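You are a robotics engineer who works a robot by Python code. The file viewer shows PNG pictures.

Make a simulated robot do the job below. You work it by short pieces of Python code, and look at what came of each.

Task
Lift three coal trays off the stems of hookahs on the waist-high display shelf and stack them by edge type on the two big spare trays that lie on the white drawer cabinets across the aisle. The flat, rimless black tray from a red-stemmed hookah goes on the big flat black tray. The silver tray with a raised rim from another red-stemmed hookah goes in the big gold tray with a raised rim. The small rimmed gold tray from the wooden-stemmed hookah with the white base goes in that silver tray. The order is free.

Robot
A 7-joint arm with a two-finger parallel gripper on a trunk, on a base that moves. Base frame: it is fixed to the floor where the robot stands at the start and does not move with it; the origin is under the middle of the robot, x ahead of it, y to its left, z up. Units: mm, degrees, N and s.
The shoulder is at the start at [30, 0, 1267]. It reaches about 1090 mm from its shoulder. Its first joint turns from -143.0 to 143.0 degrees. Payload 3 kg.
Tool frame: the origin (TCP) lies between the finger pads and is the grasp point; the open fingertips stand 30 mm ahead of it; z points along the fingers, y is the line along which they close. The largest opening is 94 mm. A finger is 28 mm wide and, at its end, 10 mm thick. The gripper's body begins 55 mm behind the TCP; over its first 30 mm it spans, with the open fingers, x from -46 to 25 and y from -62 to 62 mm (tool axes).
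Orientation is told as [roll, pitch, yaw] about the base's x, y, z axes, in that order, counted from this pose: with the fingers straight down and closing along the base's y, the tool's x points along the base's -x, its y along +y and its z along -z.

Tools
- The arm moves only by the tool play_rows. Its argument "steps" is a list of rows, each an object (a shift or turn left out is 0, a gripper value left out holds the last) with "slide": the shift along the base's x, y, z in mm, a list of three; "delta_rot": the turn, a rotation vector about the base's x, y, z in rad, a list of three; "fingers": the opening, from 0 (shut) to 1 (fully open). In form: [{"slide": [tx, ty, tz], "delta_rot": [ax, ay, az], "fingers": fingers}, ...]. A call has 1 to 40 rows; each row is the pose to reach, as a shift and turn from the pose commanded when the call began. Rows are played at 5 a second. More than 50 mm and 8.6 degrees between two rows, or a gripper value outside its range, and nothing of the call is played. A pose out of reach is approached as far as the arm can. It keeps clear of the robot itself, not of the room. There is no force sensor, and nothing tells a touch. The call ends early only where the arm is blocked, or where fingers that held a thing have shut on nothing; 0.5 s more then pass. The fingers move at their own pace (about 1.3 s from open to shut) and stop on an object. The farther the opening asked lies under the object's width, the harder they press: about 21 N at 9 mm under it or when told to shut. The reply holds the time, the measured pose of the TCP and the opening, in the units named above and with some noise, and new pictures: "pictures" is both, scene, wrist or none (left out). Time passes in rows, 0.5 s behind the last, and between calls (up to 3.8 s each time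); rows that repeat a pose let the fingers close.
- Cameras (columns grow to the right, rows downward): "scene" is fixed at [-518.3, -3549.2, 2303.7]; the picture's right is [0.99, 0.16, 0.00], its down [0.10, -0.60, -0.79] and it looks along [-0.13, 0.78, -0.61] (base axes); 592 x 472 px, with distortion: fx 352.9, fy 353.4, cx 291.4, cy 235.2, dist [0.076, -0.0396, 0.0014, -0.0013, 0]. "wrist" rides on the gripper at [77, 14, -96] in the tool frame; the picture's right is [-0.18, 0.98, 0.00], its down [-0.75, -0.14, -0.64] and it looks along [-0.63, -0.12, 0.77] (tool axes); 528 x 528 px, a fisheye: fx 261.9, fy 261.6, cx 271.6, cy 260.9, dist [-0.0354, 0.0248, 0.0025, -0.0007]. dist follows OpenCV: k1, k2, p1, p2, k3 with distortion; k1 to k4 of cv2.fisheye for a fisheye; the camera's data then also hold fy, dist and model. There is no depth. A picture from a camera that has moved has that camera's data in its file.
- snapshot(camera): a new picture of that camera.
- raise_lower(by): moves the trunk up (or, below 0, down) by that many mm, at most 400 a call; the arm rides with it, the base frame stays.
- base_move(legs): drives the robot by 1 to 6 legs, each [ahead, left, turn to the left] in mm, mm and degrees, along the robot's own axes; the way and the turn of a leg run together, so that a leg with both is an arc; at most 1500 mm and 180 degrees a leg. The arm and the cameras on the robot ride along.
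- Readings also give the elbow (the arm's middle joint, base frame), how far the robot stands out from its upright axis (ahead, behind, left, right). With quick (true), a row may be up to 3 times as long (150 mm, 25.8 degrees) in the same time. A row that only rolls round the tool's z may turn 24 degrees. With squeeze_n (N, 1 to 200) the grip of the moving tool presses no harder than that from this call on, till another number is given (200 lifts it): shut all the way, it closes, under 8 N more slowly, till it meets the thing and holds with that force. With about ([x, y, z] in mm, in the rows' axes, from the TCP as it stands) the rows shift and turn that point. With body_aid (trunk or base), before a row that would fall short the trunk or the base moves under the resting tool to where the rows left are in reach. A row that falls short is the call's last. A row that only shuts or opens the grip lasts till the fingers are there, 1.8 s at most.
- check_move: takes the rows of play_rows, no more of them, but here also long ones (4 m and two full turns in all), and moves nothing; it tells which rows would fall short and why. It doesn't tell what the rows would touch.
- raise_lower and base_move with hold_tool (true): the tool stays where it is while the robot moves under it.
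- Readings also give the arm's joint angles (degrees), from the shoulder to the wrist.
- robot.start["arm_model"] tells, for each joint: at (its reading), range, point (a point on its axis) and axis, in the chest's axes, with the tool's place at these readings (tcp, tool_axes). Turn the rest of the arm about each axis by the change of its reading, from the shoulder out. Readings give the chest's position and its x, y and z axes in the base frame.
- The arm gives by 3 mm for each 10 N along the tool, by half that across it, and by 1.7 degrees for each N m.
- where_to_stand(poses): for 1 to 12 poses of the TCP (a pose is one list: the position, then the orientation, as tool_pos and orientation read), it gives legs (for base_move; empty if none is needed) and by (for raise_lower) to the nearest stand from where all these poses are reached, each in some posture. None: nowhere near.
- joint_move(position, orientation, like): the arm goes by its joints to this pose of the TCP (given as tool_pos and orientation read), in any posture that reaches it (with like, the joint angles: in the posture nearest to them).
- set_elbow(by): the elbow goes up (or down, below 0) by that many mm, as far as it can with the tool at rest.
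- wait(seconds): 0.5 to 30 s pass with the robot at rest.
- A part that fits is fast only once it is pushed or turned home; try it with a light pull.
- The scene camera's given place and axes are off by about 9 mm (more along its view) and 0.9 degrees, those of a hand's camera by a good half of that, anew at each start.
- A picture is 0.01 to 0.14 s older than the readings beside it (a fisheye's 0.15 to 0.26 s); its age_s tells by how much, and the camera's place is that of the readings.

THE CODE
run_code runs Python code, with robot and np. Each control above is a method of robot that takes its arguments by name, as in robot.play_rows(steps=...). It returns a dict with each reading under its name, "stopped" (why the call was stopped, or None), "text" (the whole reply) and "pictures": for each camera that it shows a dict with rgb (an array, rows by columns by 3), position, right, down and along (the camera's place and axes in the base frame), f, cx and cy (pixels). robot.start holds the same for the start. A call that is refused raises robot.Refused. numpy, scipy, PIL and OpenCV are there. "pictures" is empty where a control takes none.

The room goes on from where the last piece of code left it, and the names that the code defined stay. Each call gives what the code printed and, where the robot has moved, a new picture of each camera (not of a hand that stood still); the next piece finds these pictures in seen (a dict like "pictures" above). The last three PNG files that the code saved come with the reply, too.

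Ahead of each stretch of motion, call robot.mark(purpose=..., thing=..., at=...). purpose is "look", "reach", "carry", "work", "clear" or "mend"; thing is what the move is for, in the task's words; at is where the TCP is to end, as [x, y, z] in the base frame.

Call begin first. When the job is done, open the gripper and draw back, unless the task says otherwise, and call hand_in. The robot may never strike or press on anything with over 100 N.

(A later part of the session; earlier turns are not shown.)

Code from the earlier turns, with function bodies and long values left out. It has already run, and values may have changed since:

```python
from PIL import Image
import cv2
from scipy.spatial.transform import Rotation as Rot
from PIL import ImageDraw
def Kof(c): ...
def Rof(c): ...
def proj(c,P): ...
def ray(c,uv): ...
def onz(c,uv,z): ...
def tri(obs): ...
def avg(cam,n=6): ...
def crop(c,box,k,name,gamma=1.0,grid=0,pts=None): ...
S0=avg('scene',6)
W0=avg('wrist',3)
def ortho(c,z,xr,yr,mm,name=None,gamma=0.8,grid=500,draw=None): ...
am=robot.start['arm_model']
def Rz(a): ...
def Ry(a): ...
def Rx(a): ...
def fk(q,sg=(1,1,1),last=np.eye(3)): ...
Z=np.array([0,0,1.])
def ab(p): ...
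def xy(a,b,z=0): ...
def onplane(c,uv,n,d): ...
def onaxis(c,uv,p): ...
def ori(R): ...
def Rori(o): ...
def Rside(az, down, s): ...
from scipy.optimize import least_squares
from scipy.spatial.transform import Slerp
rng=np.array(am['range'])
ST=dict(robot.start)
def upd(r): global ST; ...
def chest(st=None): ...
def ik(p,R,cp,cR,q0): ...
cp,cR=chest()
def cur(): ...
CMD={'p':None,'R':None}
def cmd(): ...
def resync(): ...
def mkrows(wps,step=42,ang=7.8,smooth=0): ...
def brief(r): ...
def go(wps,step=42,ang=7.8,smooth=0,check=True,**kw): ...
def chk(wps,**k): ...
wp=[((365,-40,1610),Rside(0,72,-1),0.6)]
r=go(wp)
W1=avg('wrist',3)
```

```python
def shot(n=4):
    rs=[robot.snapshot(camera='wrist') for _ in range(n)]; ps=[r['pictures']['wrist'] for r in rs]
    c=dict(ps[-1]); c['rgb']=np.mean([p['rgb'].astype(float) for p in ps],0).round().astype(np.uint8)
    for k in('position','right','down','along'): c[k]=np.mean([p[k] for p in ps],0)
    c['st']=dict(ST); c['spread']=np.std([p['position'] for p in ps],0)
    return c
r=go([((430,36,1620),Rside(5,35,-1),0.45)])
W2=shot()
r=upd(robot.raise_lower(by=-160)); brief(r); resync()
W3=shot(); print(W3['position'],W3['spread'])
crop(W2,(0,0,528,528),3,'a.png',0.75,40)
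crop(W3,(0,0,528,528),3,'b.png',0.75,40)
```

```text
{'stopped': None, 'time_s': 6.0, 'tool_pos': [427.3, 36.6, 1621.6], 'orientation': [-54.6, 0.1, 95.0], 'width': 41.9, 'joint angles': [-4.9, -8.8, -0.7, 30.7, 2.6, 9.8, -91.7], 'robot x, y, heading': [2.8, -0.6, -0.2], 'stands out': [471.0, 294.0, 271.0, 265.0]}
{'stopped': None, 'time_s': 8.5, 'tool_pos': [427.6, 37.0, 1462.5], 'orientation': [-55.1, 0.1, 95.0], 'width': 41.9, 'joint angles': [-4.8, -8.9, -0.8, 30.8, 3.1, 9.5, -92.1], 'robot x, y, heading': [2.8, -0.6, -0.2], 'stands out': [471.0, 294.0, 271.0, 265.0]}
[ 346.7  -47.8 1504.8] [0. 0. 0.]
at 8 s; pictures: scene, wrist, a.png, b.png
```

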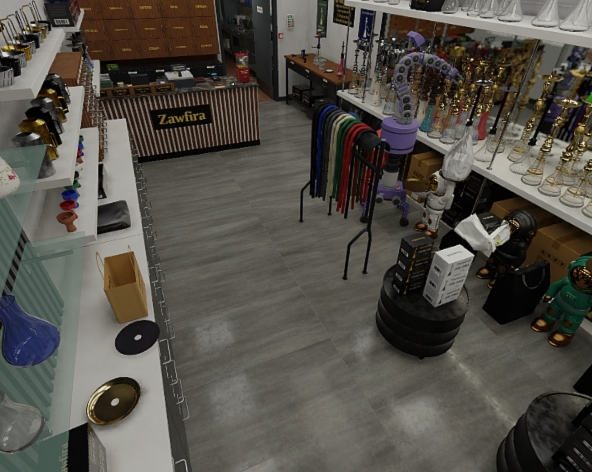

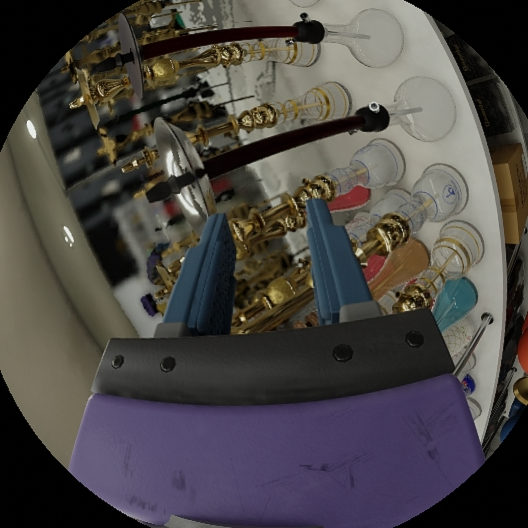

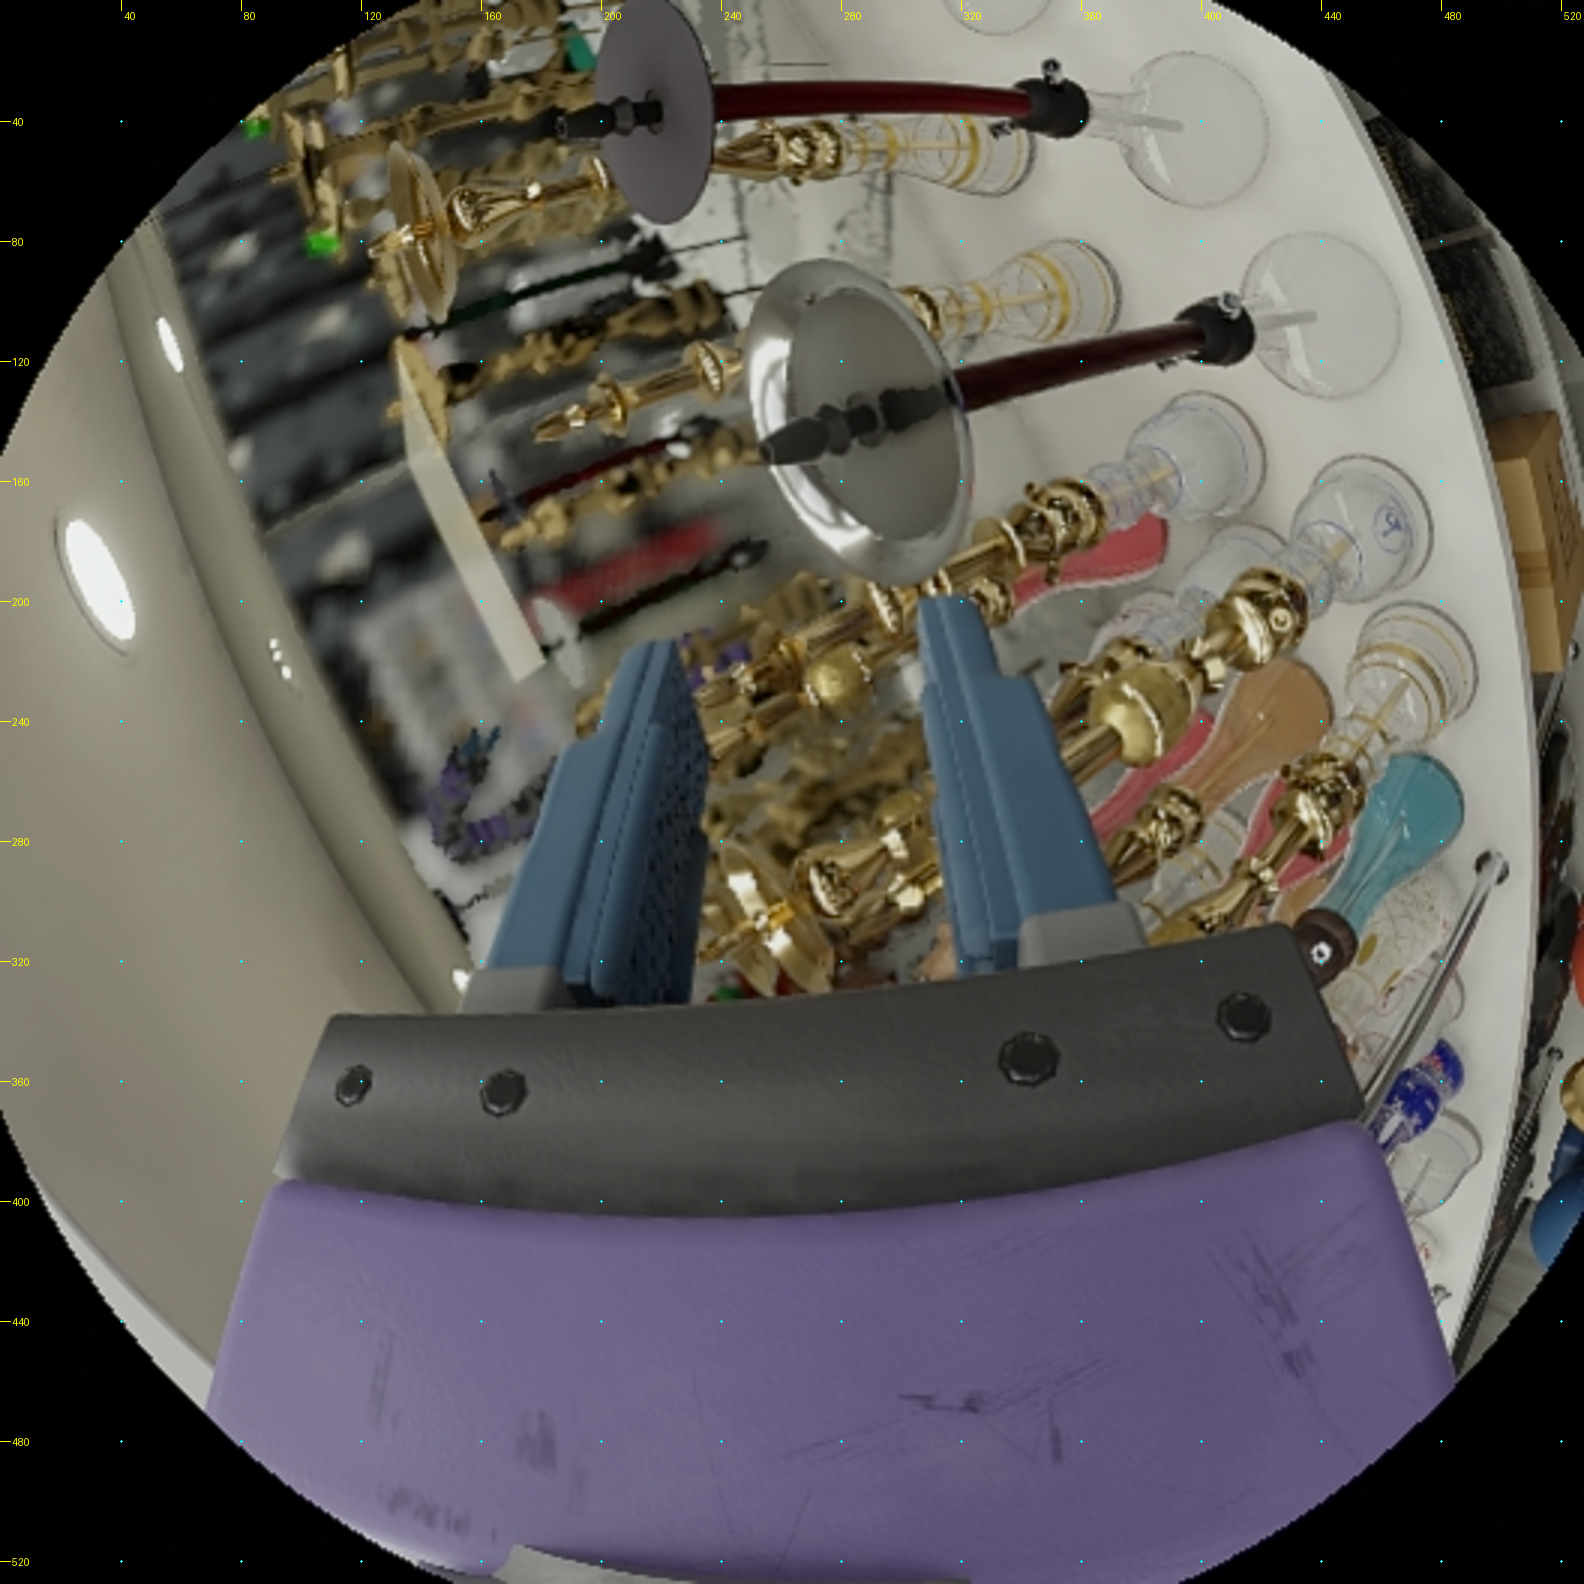

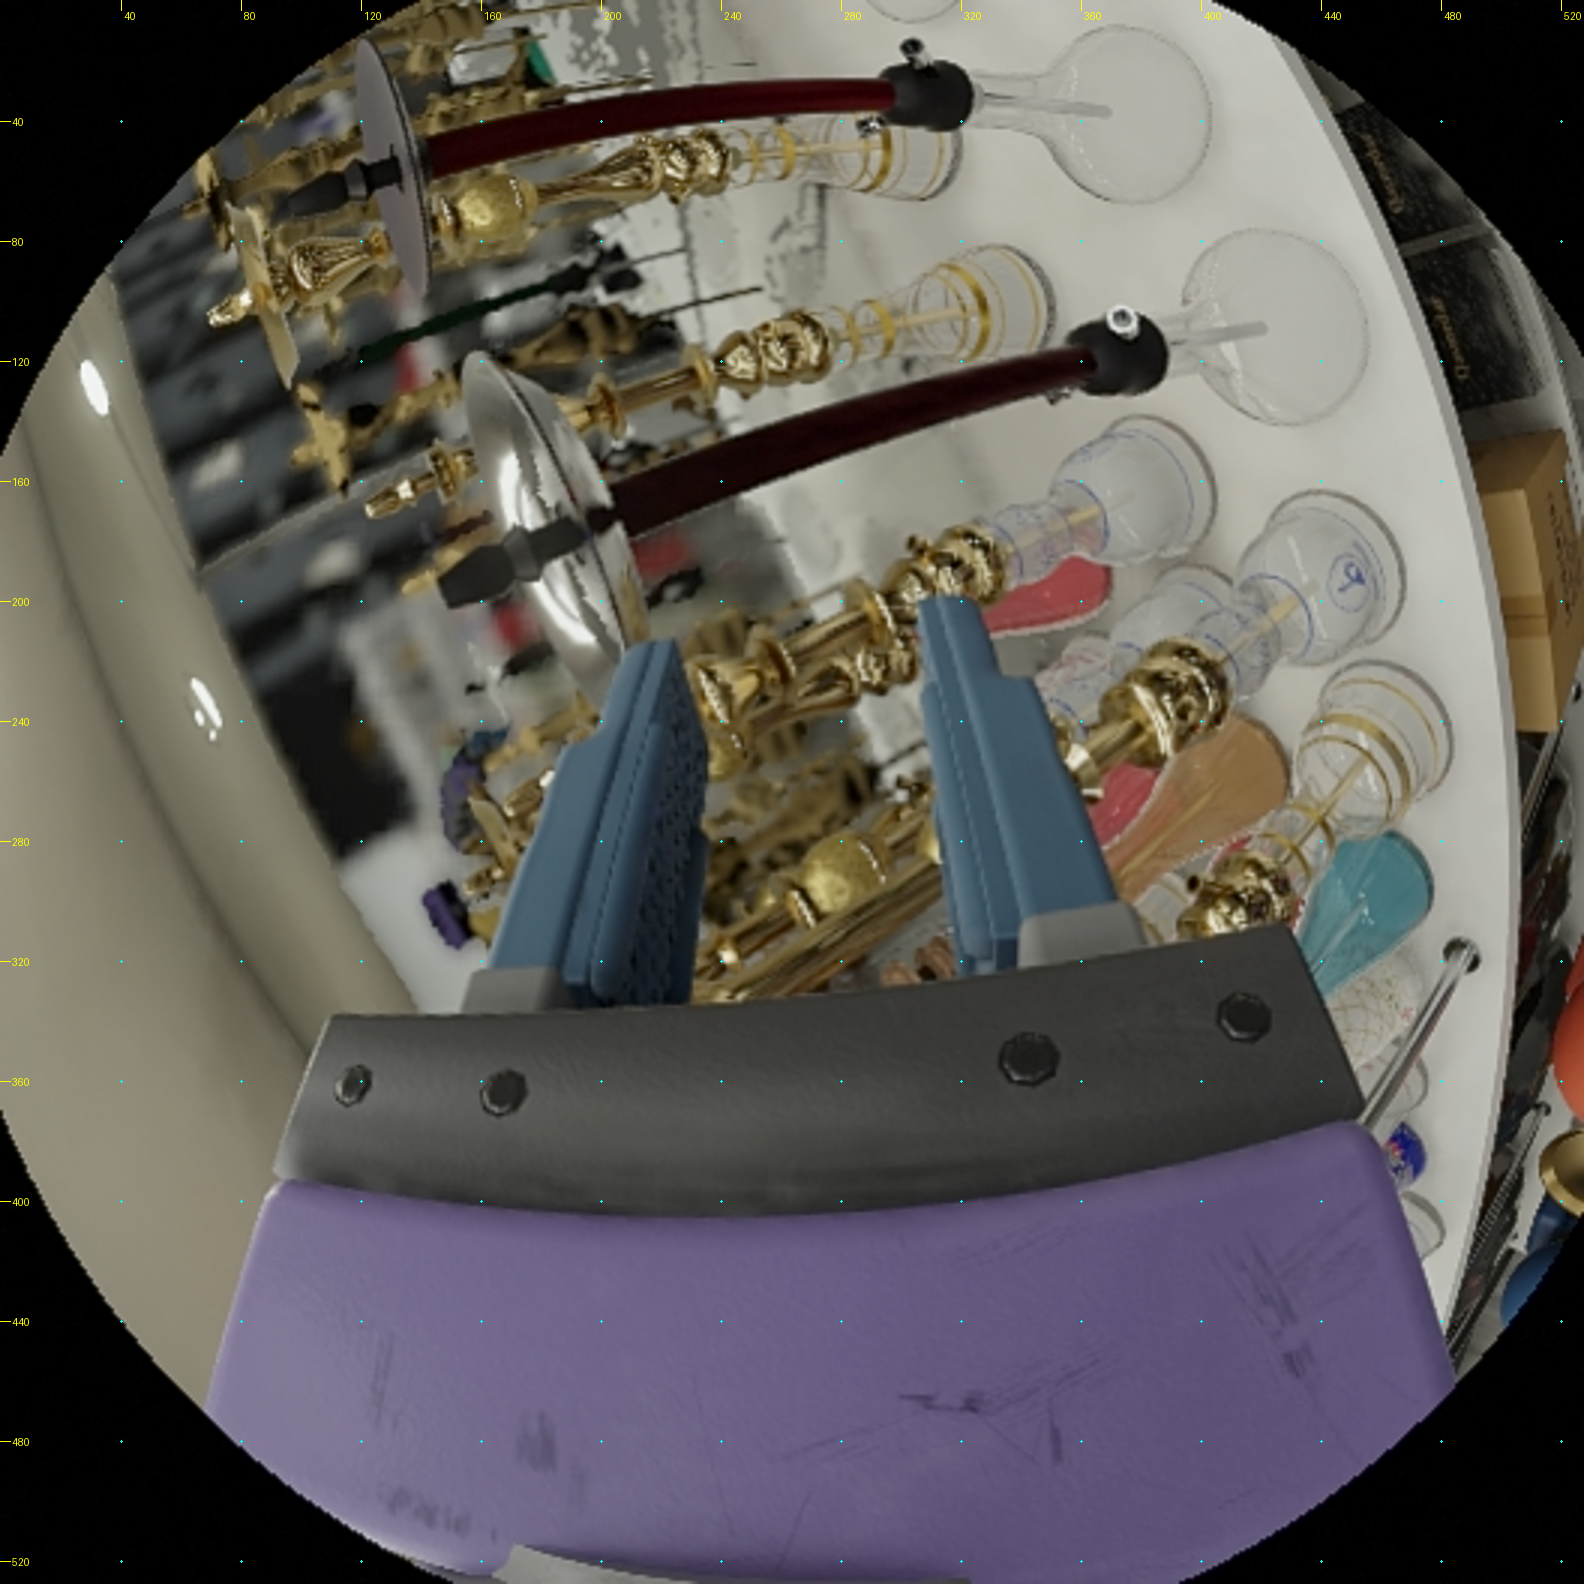

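```python
def vcam(c,P,half,size=(1200,900)):
    d=np.array(P,float)-c['position']; D=np.linalg.norm(d); al=d/D
    rt=np.cross(al,Z); rt/=np.linalg.norm(rt); dn=np.cross(al,rt); f=size[0]/2*D/half
    v={'position':c['position'],'right':rt,'down':dn,'along':al,'f':f,'fy':f,'cx':size[0]/2,'cy':size[1]/2,'dist':np.zeros(5),'model':'radial','src':c}
    U,V=np.meshgrid(np.arange(size[0]),np.arange(size[1]))
    X=al+((U.ravel()-v['cx'])/f)[:,None]*rt+((V.ravel()-v['cy'])/f)[:,None]*dn
    uv=proj(c,c['position']+X*1000).astype(np.float32)
    v['rgb']=cv2.remap(c['rgb'],uv[:,0].reshape(U.shape),uv[:,1].reshape(U.shape),cv2.INTER_CUBIC)
    return v
def show(v,name,gamma=0.75,grid=100,curves=()):
    im=Image.fromarray((255*(v['rgb']/255.)**gamma).astype(np.uint8)); d=ImageDraw.Draw(im); w,h=im.size
    if grid:
        for x in range(0,w,grid):
            d.text((x+2,2),str(x),fill='yellow')
            for y in range(0,h,grid): d.ellipse([x-1,y-1,x+1,y+1],fill='cyan')
        for y in range(grid,h,grid): d.text((2,y),str(y),fill='yellow')
    cols=['lime','red','magenta','orange','cyan','yellow']
    for i,cv in enumerate(curves):
        for u,vv in proj(v,cv): d.ellipse([u-1.3,vv-1.3,u+1.3,vv+1.3],fill=cols[i%6])
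    if name: im.save(name)
    return im
def circ(c,r,n=72,R=np.eye(3)):
    t=np.linspace(0,2*np.pi,n,endpoint=False); return np.array(c,float)+r*np.c_[np.cos(t),np.sin(t),0*t]@R.T
print(tri([(W1,(157,229)),(W2,(289.5,139.5))]), tri([(W1,(138,250.5)),(W2,(254.5,150.5)),(W3,(147.5,197.5))]))
print(tri([(W1,(46.5,165)),(W2,(186,41.5)),(W3,(95.5,68))]))
Pc=(615,52,1455)
V1=vcam(W1,Pc,110);V2=vcam(W2,Pc,110);V3=vcam(W3,Pc,110)
show(V1,'a.png');show(V2,'b.png');show(V3,'c.png')
```

```text
(array([ 686.7,   87.5, 1405.2]), array([0.8, 0.8])) (array([ 652.1,   71.4, 1491.7]), array([2.3, 1.9, 0.5]))
(array([ 811.9, -119.2, 1492.9]), array([2.1, 2.6, 0.9]))
at 8 s; pictures: a.png, b.png, c.png
```

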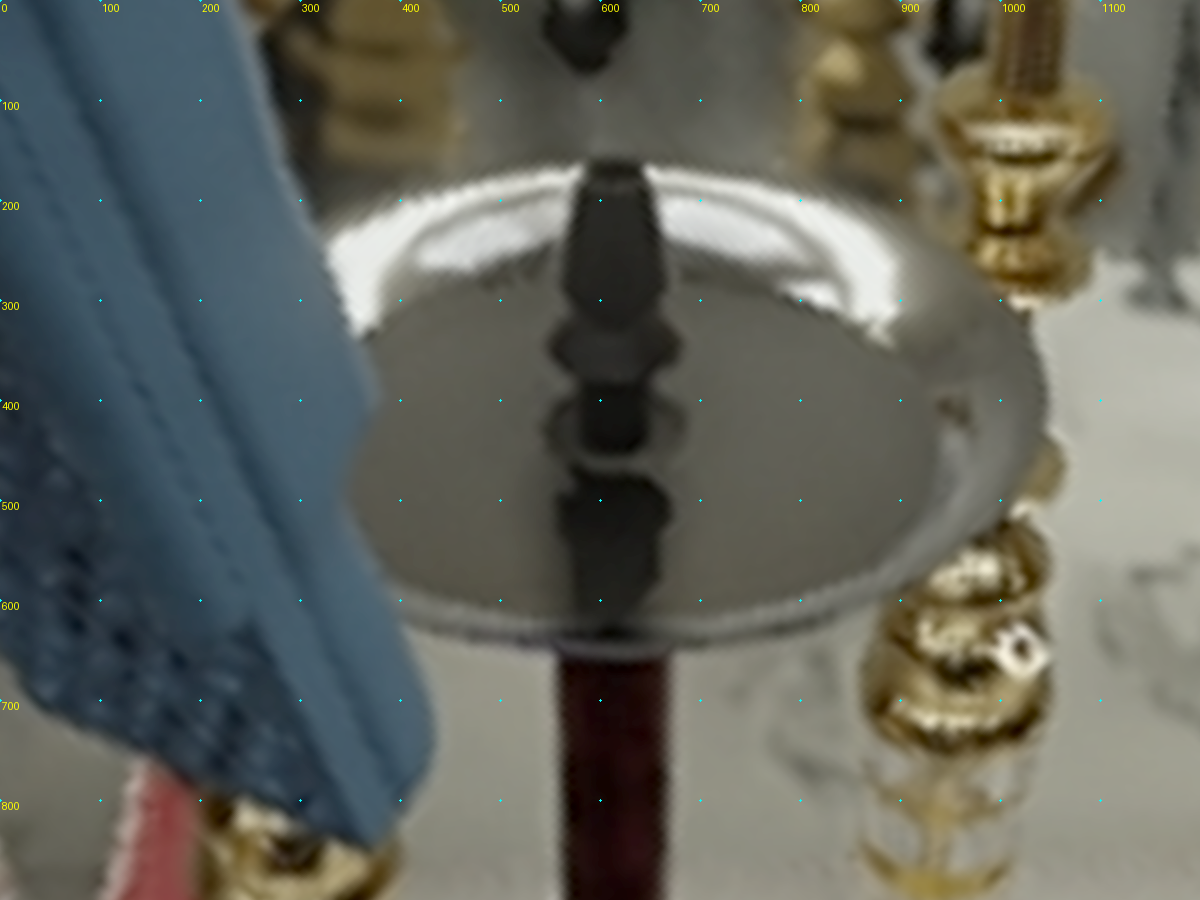

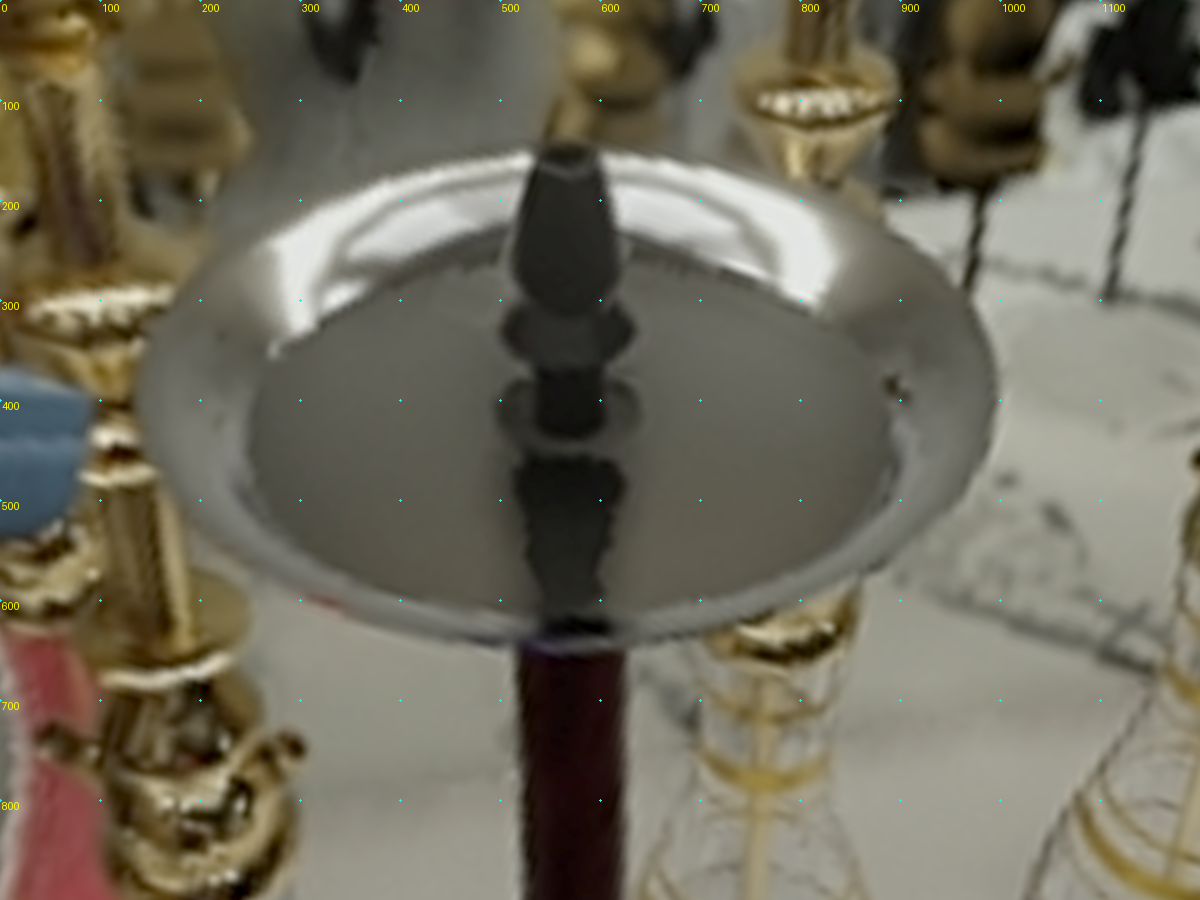

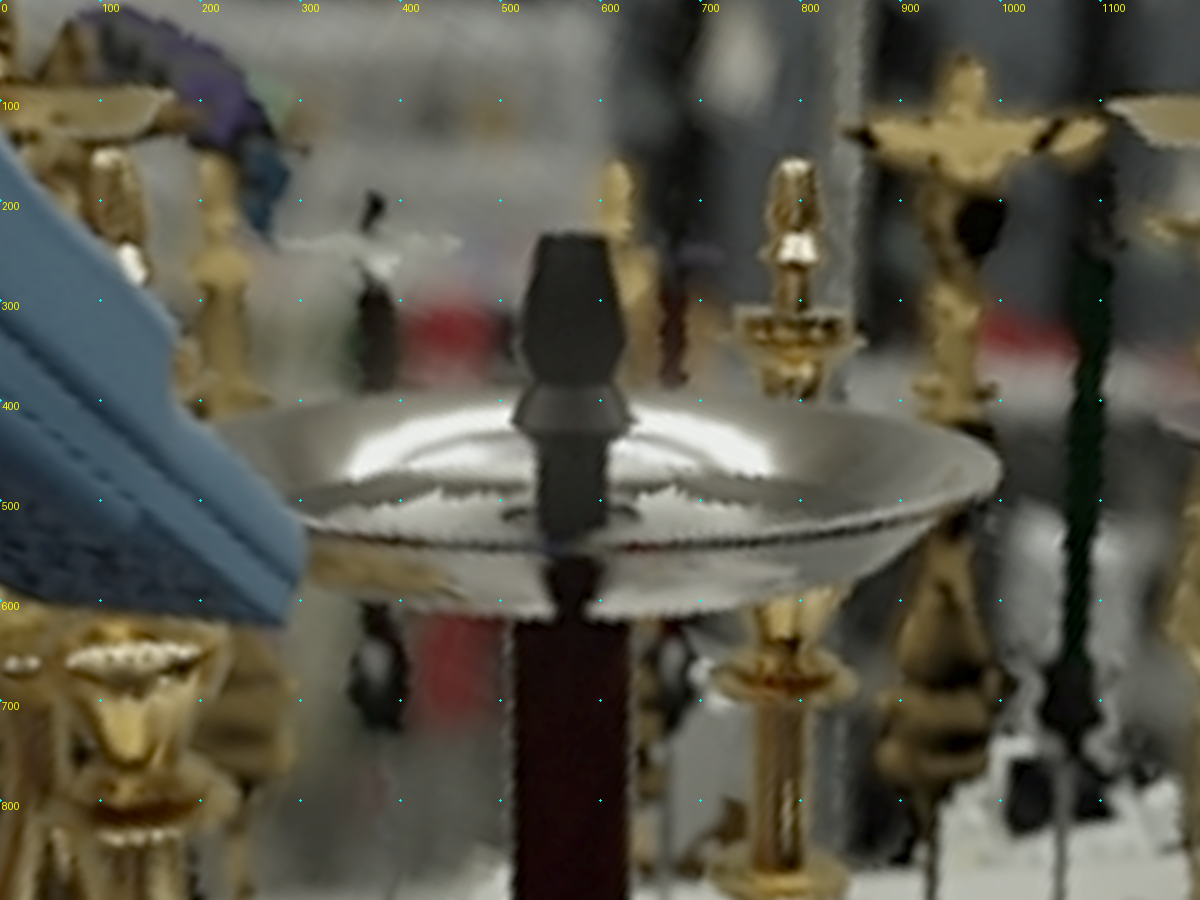

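```python
ims=[]
for W,bs in((W0,[(160,210,210,270),(345,182,395,242)]),(W2,[(195,203,245,263),(295,188,345,248)])):
    for b in bs:
        crop(W,b,12,'t.png',0.7,10); ims.append(Image.open('t.png').copy())
im=Image.new('RGB',(1200,1440))
for i,a in enumerate(ims): im.paste(a,((i%2)*600,(i//2)*720))
import os; os.remove('t.png'); im.save('a.png')
for W in (W2,W3):
    st=W['st']; cp,cR=chest(st); pts,Rq=fk(st['joint angles']); Rt=Rori(st['orientation'])
    with np.printoptions(precision=4):
        print(cp+cR@pts[-1],ori(cR@Rq),st['tool_pos'],Rt.T@(W['position']-st['tool_pos']));print((Rt.T@Rof(W)).T)
st=robot.start;Rt=Rori(st['orientation']);print(Rt.T@(W0['position']-st['tool_pos']),Rt.T@(st['pictures']['wrist']['position']-st['tool_pos']))
```

```text
[ 424.8992   36.7213 1617.7356] [-54.1743   0.0857  94.9821] [427.3, 36.6, 1621.6] [ 76.902   14.3774 -96.3009]
[[-0.1839  0.9829  0.0001]
 [-0.7538 -0.1409 -0.6419]
 [-0.6309 -0.1181  0.7668]]
[ 424.9342   36.6142 1460.9229] [-54.9934   0.1016  94.9346] [427.6, 37.0, 1462.5] [ 77.5001  15.7575 -96.2838]
[[-0.1867  0.9824 -0.    ]
 [-0.7529 -0.1431 -0.6424]
 [-0.6311 -0.1199  0.7664]]
[ 76.8  12.2 -93.8] [ 76.8  12.2 -93.8]
at 8 s; pictures: a.png
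```

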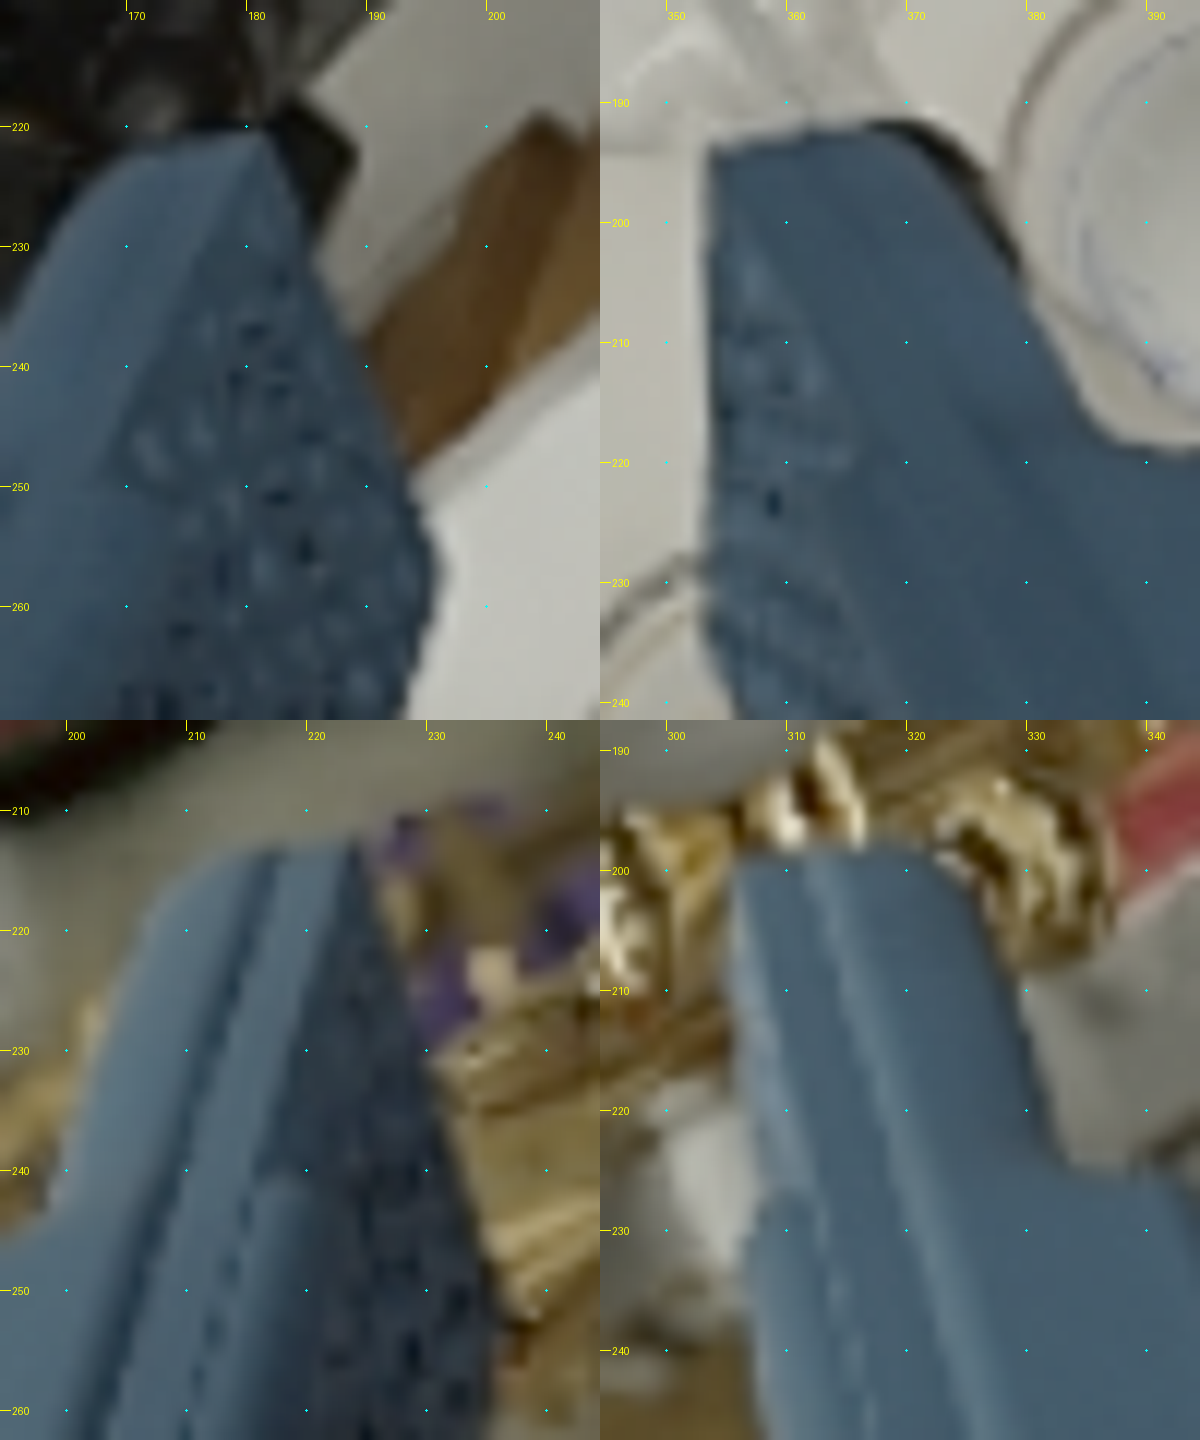

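```python
MP=np.array([77.,14.3,-96.]); MR=np.array([[-0.1845,0.9828,0.0],[-0.7535,-0.1415,-0.642],[-0.631,-0.1185,0.7667]]).T
u_,_,vt_=np.linalg.svd(MR); MR=u_@vt_
def toolof(c):
    Rt=Rof(c)@MR.T; return c['position']-Rt@MP,Rt
def fix(c,x):
    R=Rof(c); R2=R@Rot.from_rotvec(np.radians(x[3:6])).as_matrix(); d=dict(c)
    d['position']=c['position']+R@x[:3]; d['right'],d['down'],d['along']=R2.T; d['raw']=c; return d
t3=lambda x,y:((x+.5)/3-.5,(y+.5)/3-.5)
def back(v,uv): return tuple(proj(v['src'],v['position']+1000*ray(v,uv))[0])
CAMS={'S':S0,0:W0,1:W1,2:W2,3:W3}
PTS={
'pole1':{'S':(488.7,168.2),0:t3(762,661),1:t3(623,121)},
'pole2':{0:(467.5,71.5),1:t3(1142,762),2:t3(1491,868),3:t3(1461,955)},
'sport':{1:t3(731,437),2:t3(1231,305),3:t3(1122,320),'S':(467.7,119.3)},
'bport':{0:t3(912,762),1:t3(527,282),2:t3(1051,70),3:t3(911,48),'S':(490.5,127.5)},
'sdown':{0:t3(1052,524),1:t3(802,401),2:t3(1313,317),3:t3(1264,327)},
'bdown':{0:t3(917,653),1:t3(645,277),2:t3(1180,126),3:t3(1108,112)},
'teal':{0:(519,123.5),2:t3(1321,952),'S':(428,93.5)},
'stop':{1:back(V1,(614,175)),2:back(V2,(566,160)),3:back(V3,(573,235))},
'btop':{1:(46.5,165),2:(186.5,41.5),3:(95.5,68)},
'logo':{0:(399,139),1:t3(927,545),2:t3(1391,524),3:t3(1349,580)},
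'bag':{0:t3(1040,108),1:(407.7,144.7)},
'estop':{0:t3(860,130),1:t3(1223,261),'S':(397.5,186.3)},
'f1':{0:t3(382,155),'S':(364,272)},'f2':{0:t3(325,108),'S':(344,277.7)},
'gtop':{1:(62,260),2:t3(538,435),3:t3(368,511)},
'shole':{1:back(V1,(615,428)),2:back(V2,(568,416)),3:back(V3,(571,517)),'S':(482.3,82.2)},
'bhole':{1:(70.5,151.5),2:t3(655,112),'S':(508,88.3)},
'gball':{1:t3(785,803),2:t3(1143,712),0:t3(1430,617),'S':(462,91)},
}
ZC={'bag':0,'f1':8,'f2':8}
TC={'position':MP,'right':MR[:,0],'down':MR[:,1],'along':MR[:,2],**{k:W0[k] for k in('f','fy','cx','cy','dist','model')}}
FT=[((1,-47.05),(181.5,220.3)),((-1,-47.05),(196.5,257.5)),((1,47.05),(353.5,193.7)),((-1,47.05),(353,234)),((1,-20.95),(224.3,212.7)),((-1,-20.95),(236,252)),((1,20.95),(305.7,198.8))]
def BA(PTS,CAMS,usef=1):
    names=list(PTS); P0=np.array([tri([(CAMS[k],u) for k,u in PTS[n].items()])[0] for n in names])
    def res(x,v=False):
        C={k:fix(c,x[6:12] if k=='S' else x[:6]) for k,c in CAMS.items()}; P=x[15:].reshape(-1,3); r=[]
        for n,p in zip(names,P):
            e=[proj(C[k],p)[0]-u for k,u in PTS[n].items()]; r+=list(np.ravel(e)/0.6)
            if v: print(n,p,np.ravel(e))
            if n in ZC: r.append((p[2]-ZC[n])/5)
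        r.append((P[0,2]-P[1,2])/2)
        tc=fix(TC,x[:6]); e=[proj(tc,(s*x[12],y+np.sign(y)*x[14],x[13]))[0]-u for (s,y),u in FT]; r+=list(np.ravel(e)/0.8*usef)
        if v: print('fingers',np.ravel(e))
        r+=[(x[12]-13.5)/2,(x[13]-30)/0.7,x[14]/0.5]+list(x[:3]/3.5)+list(x[3:6]/0.35)+list(x[6:9]/[6,6,12])+list(x[9:12]/0.6)
        return np.array(r)
    s=least_squares(res,np.r_[np.zeros(12),14,30,0,P0.ravel()],loss='soft_l1'); res(s.x,True)
    with np.printoptions(precision=2): print(s.x[:15]); print(np.sqrt(np.diag(np.linalg.inv(s.jac.T@s.jac)))[:15])
    return s.x,dict(zip(names,s.x[15:].reshape(-1,3)))
X,PP=BA(PTS,CAMS)
```

```text
pole1 [ 808.6 -325.4  799.3] [ 0.3 -0.2 -0.1  0.   0.2  0. ]
pole2 [237.8 616.3 799.4] [ 0.4 -0.1 -0.  -0.3  0.6  0.8 -0.4 -1.1]
sport [ 615.    38.6 1103.7] [-0.3  0.2  0.9 -0.2 -0.3  0.1 -0.5  0.6]
bport [ 774.9 -145.  1103.5] [ 0.1 -0.1 -0.  -0.1  1.1 -0.7 -0.5  0.6  0.6  0.2]
sdown [651.7  75.1 824.4] [-0.4 -0.5 -0.2 -0.2  0.5  0.4 -1.8  0.1]
bdown [ 824.  -116.2  812.1] [-0.6 -0.1 -0.3 -0.1  0.9  0.6 -0.6  0.1]
teal [ 366.6  515.  1173.3] [-0.   0.5  0.6  0.4  5.5  2.9]
stop [ 647.1   71.3 1491.8] [-0.   0.2 -0.  -0.3  0.1  0.1]
btop [ 809.8 -117.8 1492.3] [-0.7  0.1  0.5 -0.7  0.1  0.5]
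logo [511.3 252.7 873.3] [-0.3  0.4  0.5  0.3  0.6  1.6 -0.5 -1.3]
bag [ 23.3 353.4  -0. ] [-0.1  0.1  0.1  0.1]
estop [ 95.1 -51.9 403.9] [ 0.1 -0.1 -0.2 -0.1 -0.3 -0.1]
f1 [ -216.4 -1015.9     4.5] [-0.2  0.2 -0.1 -0.6]
f2 [ -396.7 -1122.9     3.6] [-0.3 -0.1  0.2 -0.4]
gtop [ 993.2  111.9 1506.6] [ 0.3  0.7 -0.2 -0.8  0.1 -0.1]
shole [ 647.8   71.8 1432.4] [ 0.2  0.2 -0.3 -0.1  0.2 -0.2 -0.4 -0.5]
bhole [ 809.3 -115.4 1433.2] [-0.2  0.3  0.3 -0.3  0.3 -0.3]
gball [ 550.8  283.6 1289. ] [-0.4  0.6  0.8 -1.2  0.8  0.2 -1.7  0.6]
fingers [ 0.3  0.6  0.9 -0.4 -1.  -0.5 -0.2  0.5 -0.9 -0.2 -0.  -0.8  0.3  0.2]
[ 0.67 -0.39 -3.98 -0.29  0.48 -0.18  1.41 -2.49 11.22  0.05  0.43  0.43 14.02 27.68  2.17]
[ 0.34  1.14  1.1   0.08  0.08  0.1   6.14  6.62 13.71  0.15  0.14  0.23  0.34  1.87  0.52]
at 8 s; pictures: none, as the robot has not moved
```

```python
XW=X[:6].copy(); XS=X[6:12].copy()
fw=lambda c:fix(c,XW); fs=lambda c:fix(c,XS)
def fitcirc(obs,x0,fixed={},tilt=False,v=True):
    # x: cx,cy,cz,r,(tx,ty deg)
    x0=np.r_[x0,0,0][:6].astype(float); free=[i for i in range(6 if tilt else 4) if i not in fixed]
    for i,val in fixed.items(): x0[i]=val
    rays=[(c['position'],ray(c,u),c['f']) for c,u in obs]
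    def f(y):
        x=x0.copy(); x[free]=y; R=Rot.from_rotvec(np.radians([x[4],x[5],0])).as_matrix(); C=circ(x[:3],x[3],720,R); out=[]
        for o,r,ff in rays:
            D=C-o; D/=np.linalg.norm(D,axis=1)[:,None]; i=np.argmax(r@D.T,1); n=np.cross(D[(i+1)%720],D[i-1]); n/=np.linalg.norm(n,axis=1)[:,None]
            out+=list((r*n).sum(1)*ff)
        return np.array(out)
    s=least_squares(f,x0[free],loss='soft_l1',f_scale=0.7); x=x0.copy(); x[free]=s.x
    if v: print('circle',x,'rms px %.2f'%np.sqrt(np.mean(s.fun**2)))
    return x
B=lambda v,l:[back(v,u) for u in l]
o1=B(V1,[(1045,395),(615,657),(420,625),(830,620),(950,552),(760,178),(450,185),(900,225),(990,290)])
o2=B(V2,[(137,390),(998,385),(568,652),(250,572),(860,577),(300,215),(830,200),(450,160),(700,160),(400,630),(720,637),(950,500),(950,285)])
o3=B(V3,[(1000,468),(570,548),(400,540),(800,533),(900,512),(400,393),(700,392),(850,408),(270,412)])
xr=fitcirc([(fw(W1),o1),(fw(W2),o2),(fw(W3),o3)],[647,71,1445,88])
i1=B(V1,[(938,450),(880,345),(780,295),(450,295),(850,580),(720,615),(500,612)])
i2=B(V2,[(248,440),(893,440),(330,320),(810,318),(700,270),(440,270),(330,560),(800,565),(450,606),(680,606)])
xi=fitcirc([(fw(W1),i1),(fw(W2),i2)],[647,71,1433,68],fixed={0:xr[0],1:xr[1]})
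cs=[circ(xr[:3],xr[3]),circ(xi[:3],xi[3]),circ(xi[:3],15,24)]
show(vcam(fw(W2),xr[:3],115,(1200,700)),'a.png',curves=cs); show(vcam(fw(W3),xr[:3],115,(1200,700)),'b.png',curves=cs)
Sf=fs(S0)
for z in (800,850,900):
    print(z,onz(Sf,[(137.3,336.7),(114.5,401.3)],z),ab(onz(Sf,[(143,240),(157,335),(172,465)],z)))
print('floor line',ab(onz(Sf,[(153.5,240),(171,345),(191,468)],0)))
ortho(Sf,850,(-1700,-1100),(-3100,-2300),0.6,'c.png',grid=100)
```

```text
circle [ 645.5   71.1 1448.    86.1    0.     0. ] rms px 0.50
circle [ 645.5   71.1 1434.3   64.6    0.     0. ] rms px 0.65
800 [[-1456.3 -2539.7   800. ]
 [-1386.9 -2859.1   800. ]] [[-2486.2  -566.1   800. ]
 [-2490.6 -1411.7   800. ]
 [-2502.8 -2035.5   800. ]]
850 [[-1425.  -2573.1   850. ]
 [-1357.9 -2881.8   850. ]] [[-2480.5  -638.2   850. ]
 [-2484.8 -1455.6   850. ]
 [-2496.5 -2058.5   850. ]]
900 [[-1393.7 -2606.4   900. ]
 [-1329.  -2904.5   900. ]] [[-2474.8  -710.2   900. ]
 [-2478.9 -1499.4   900. ]
 [-2490.2 -2081.6   900. ]]
floor line [[-2479.    543.8     0. ]
 [-2499.1  -847.2     0. ]
 [-2507.  -1726.1     0. ]]
at 8 s; pictures: a.png, b.png, c.png
```

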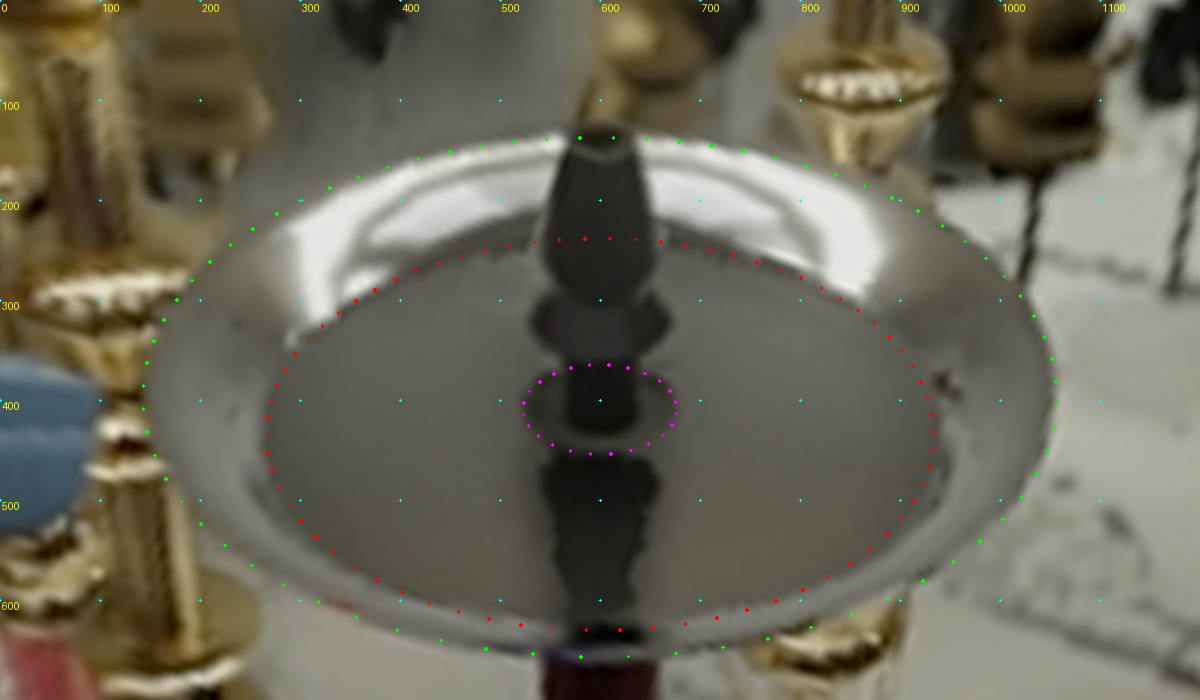

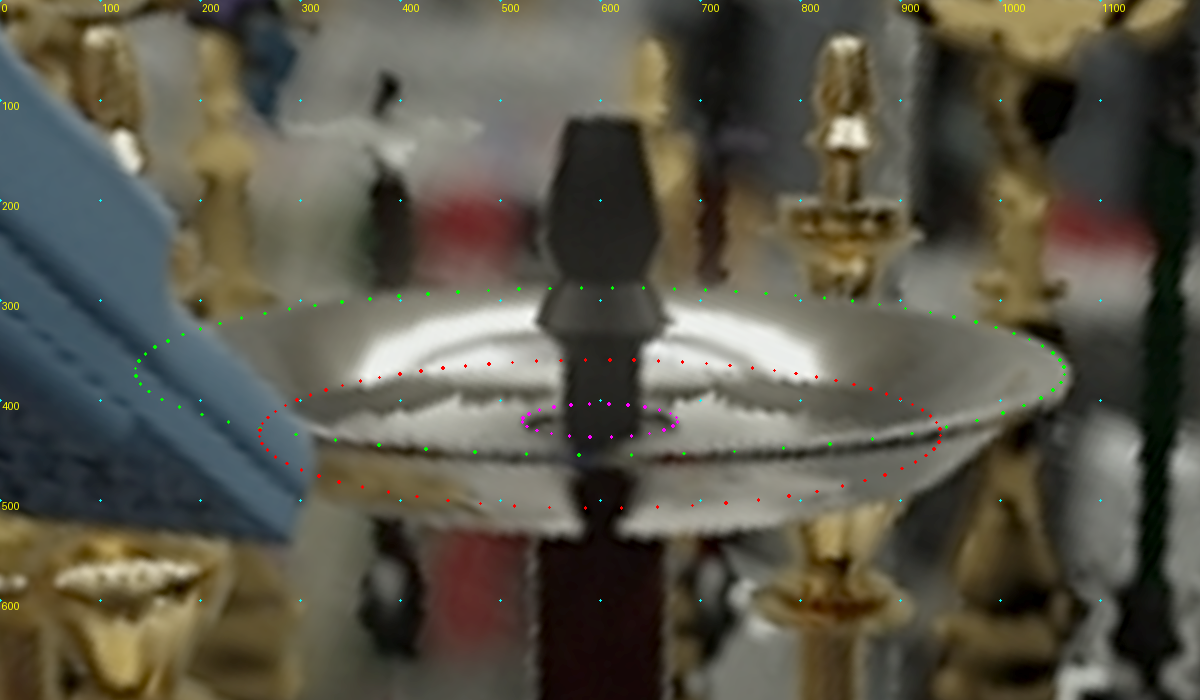

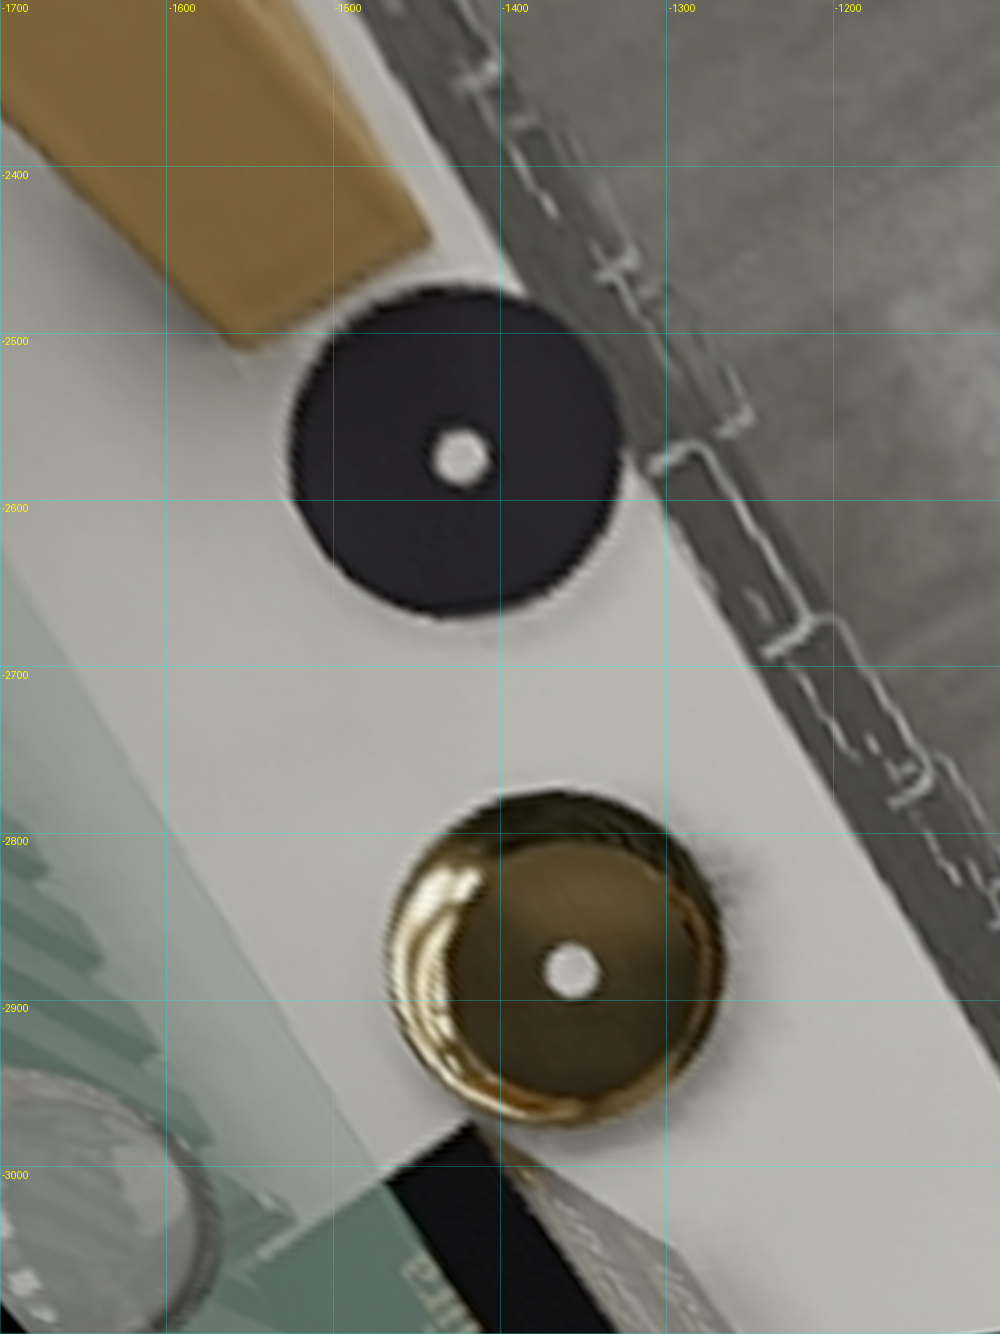

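```python
LOG=[]
def cur():
    c=robot.snapshot(camera='wrist')['pictures']['wrist']; return toolof(c)
def cmd(): return cur()
def go(wps,step=42,ang=7.8,smooth=0,**kw):
    rows,p,R=mkrows(wps,step,ang,smooth)
    r=upd(robot.play_rows(steps=rows,**kw)); pa,Ra=cur(); LOG.append((pa,Ra,r['tool_pos'],r['orientation']))
    if r['stopped'] or np.linalg.norm(pa-p)>6: print(r['text'])
    else: brief(r)
    print('  err',pa-p,np.degrees(Rot.from_matrix(Ra@R.T).as_rotvec()))
    return r
print(cur()[0])
Rg=Rside(5,35,-1); d=Rg[:,2]; u=np.array([np.cos(np.radians(5)),np.sin(np.radians(5)),0])
E=np.array([646,71.3,1447])-86*u
robot.mark(purpose='reach',thing='silver tray with a raised rim',at=[float(x) for x in E-10*d])
r=go([(E-48*d,Rg,0.32)],step=30)
W4=shot()
V4=vcam(fw(W4),xr[:3]-[30,0,0],115,(1200,800)); show(V4,'a.png',curves=cs)
```

```text
[ 426.7   36.4 1461.6]
{'stopped': None, 'time_s': 10.2, 'tool_pos': [521.4, 60.3, 1477.3], 'orientation': [-55.1, 0.1, 95.0], 'width': 29.9, 'joint angles': [-6.3, -3.6, -1.9, 26.4, 3.2, 10.0, -89.4], 'robot x, y, heading': [2.9, -0.6, -0.2], 'stands out': [561.0, 294.0, 271.0, 265.0]}
  err [ 0.3 -0.6  1.8] [ 0.   0.  -0.1]
at 10 s; pictures: scene, wrist, a.png
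```

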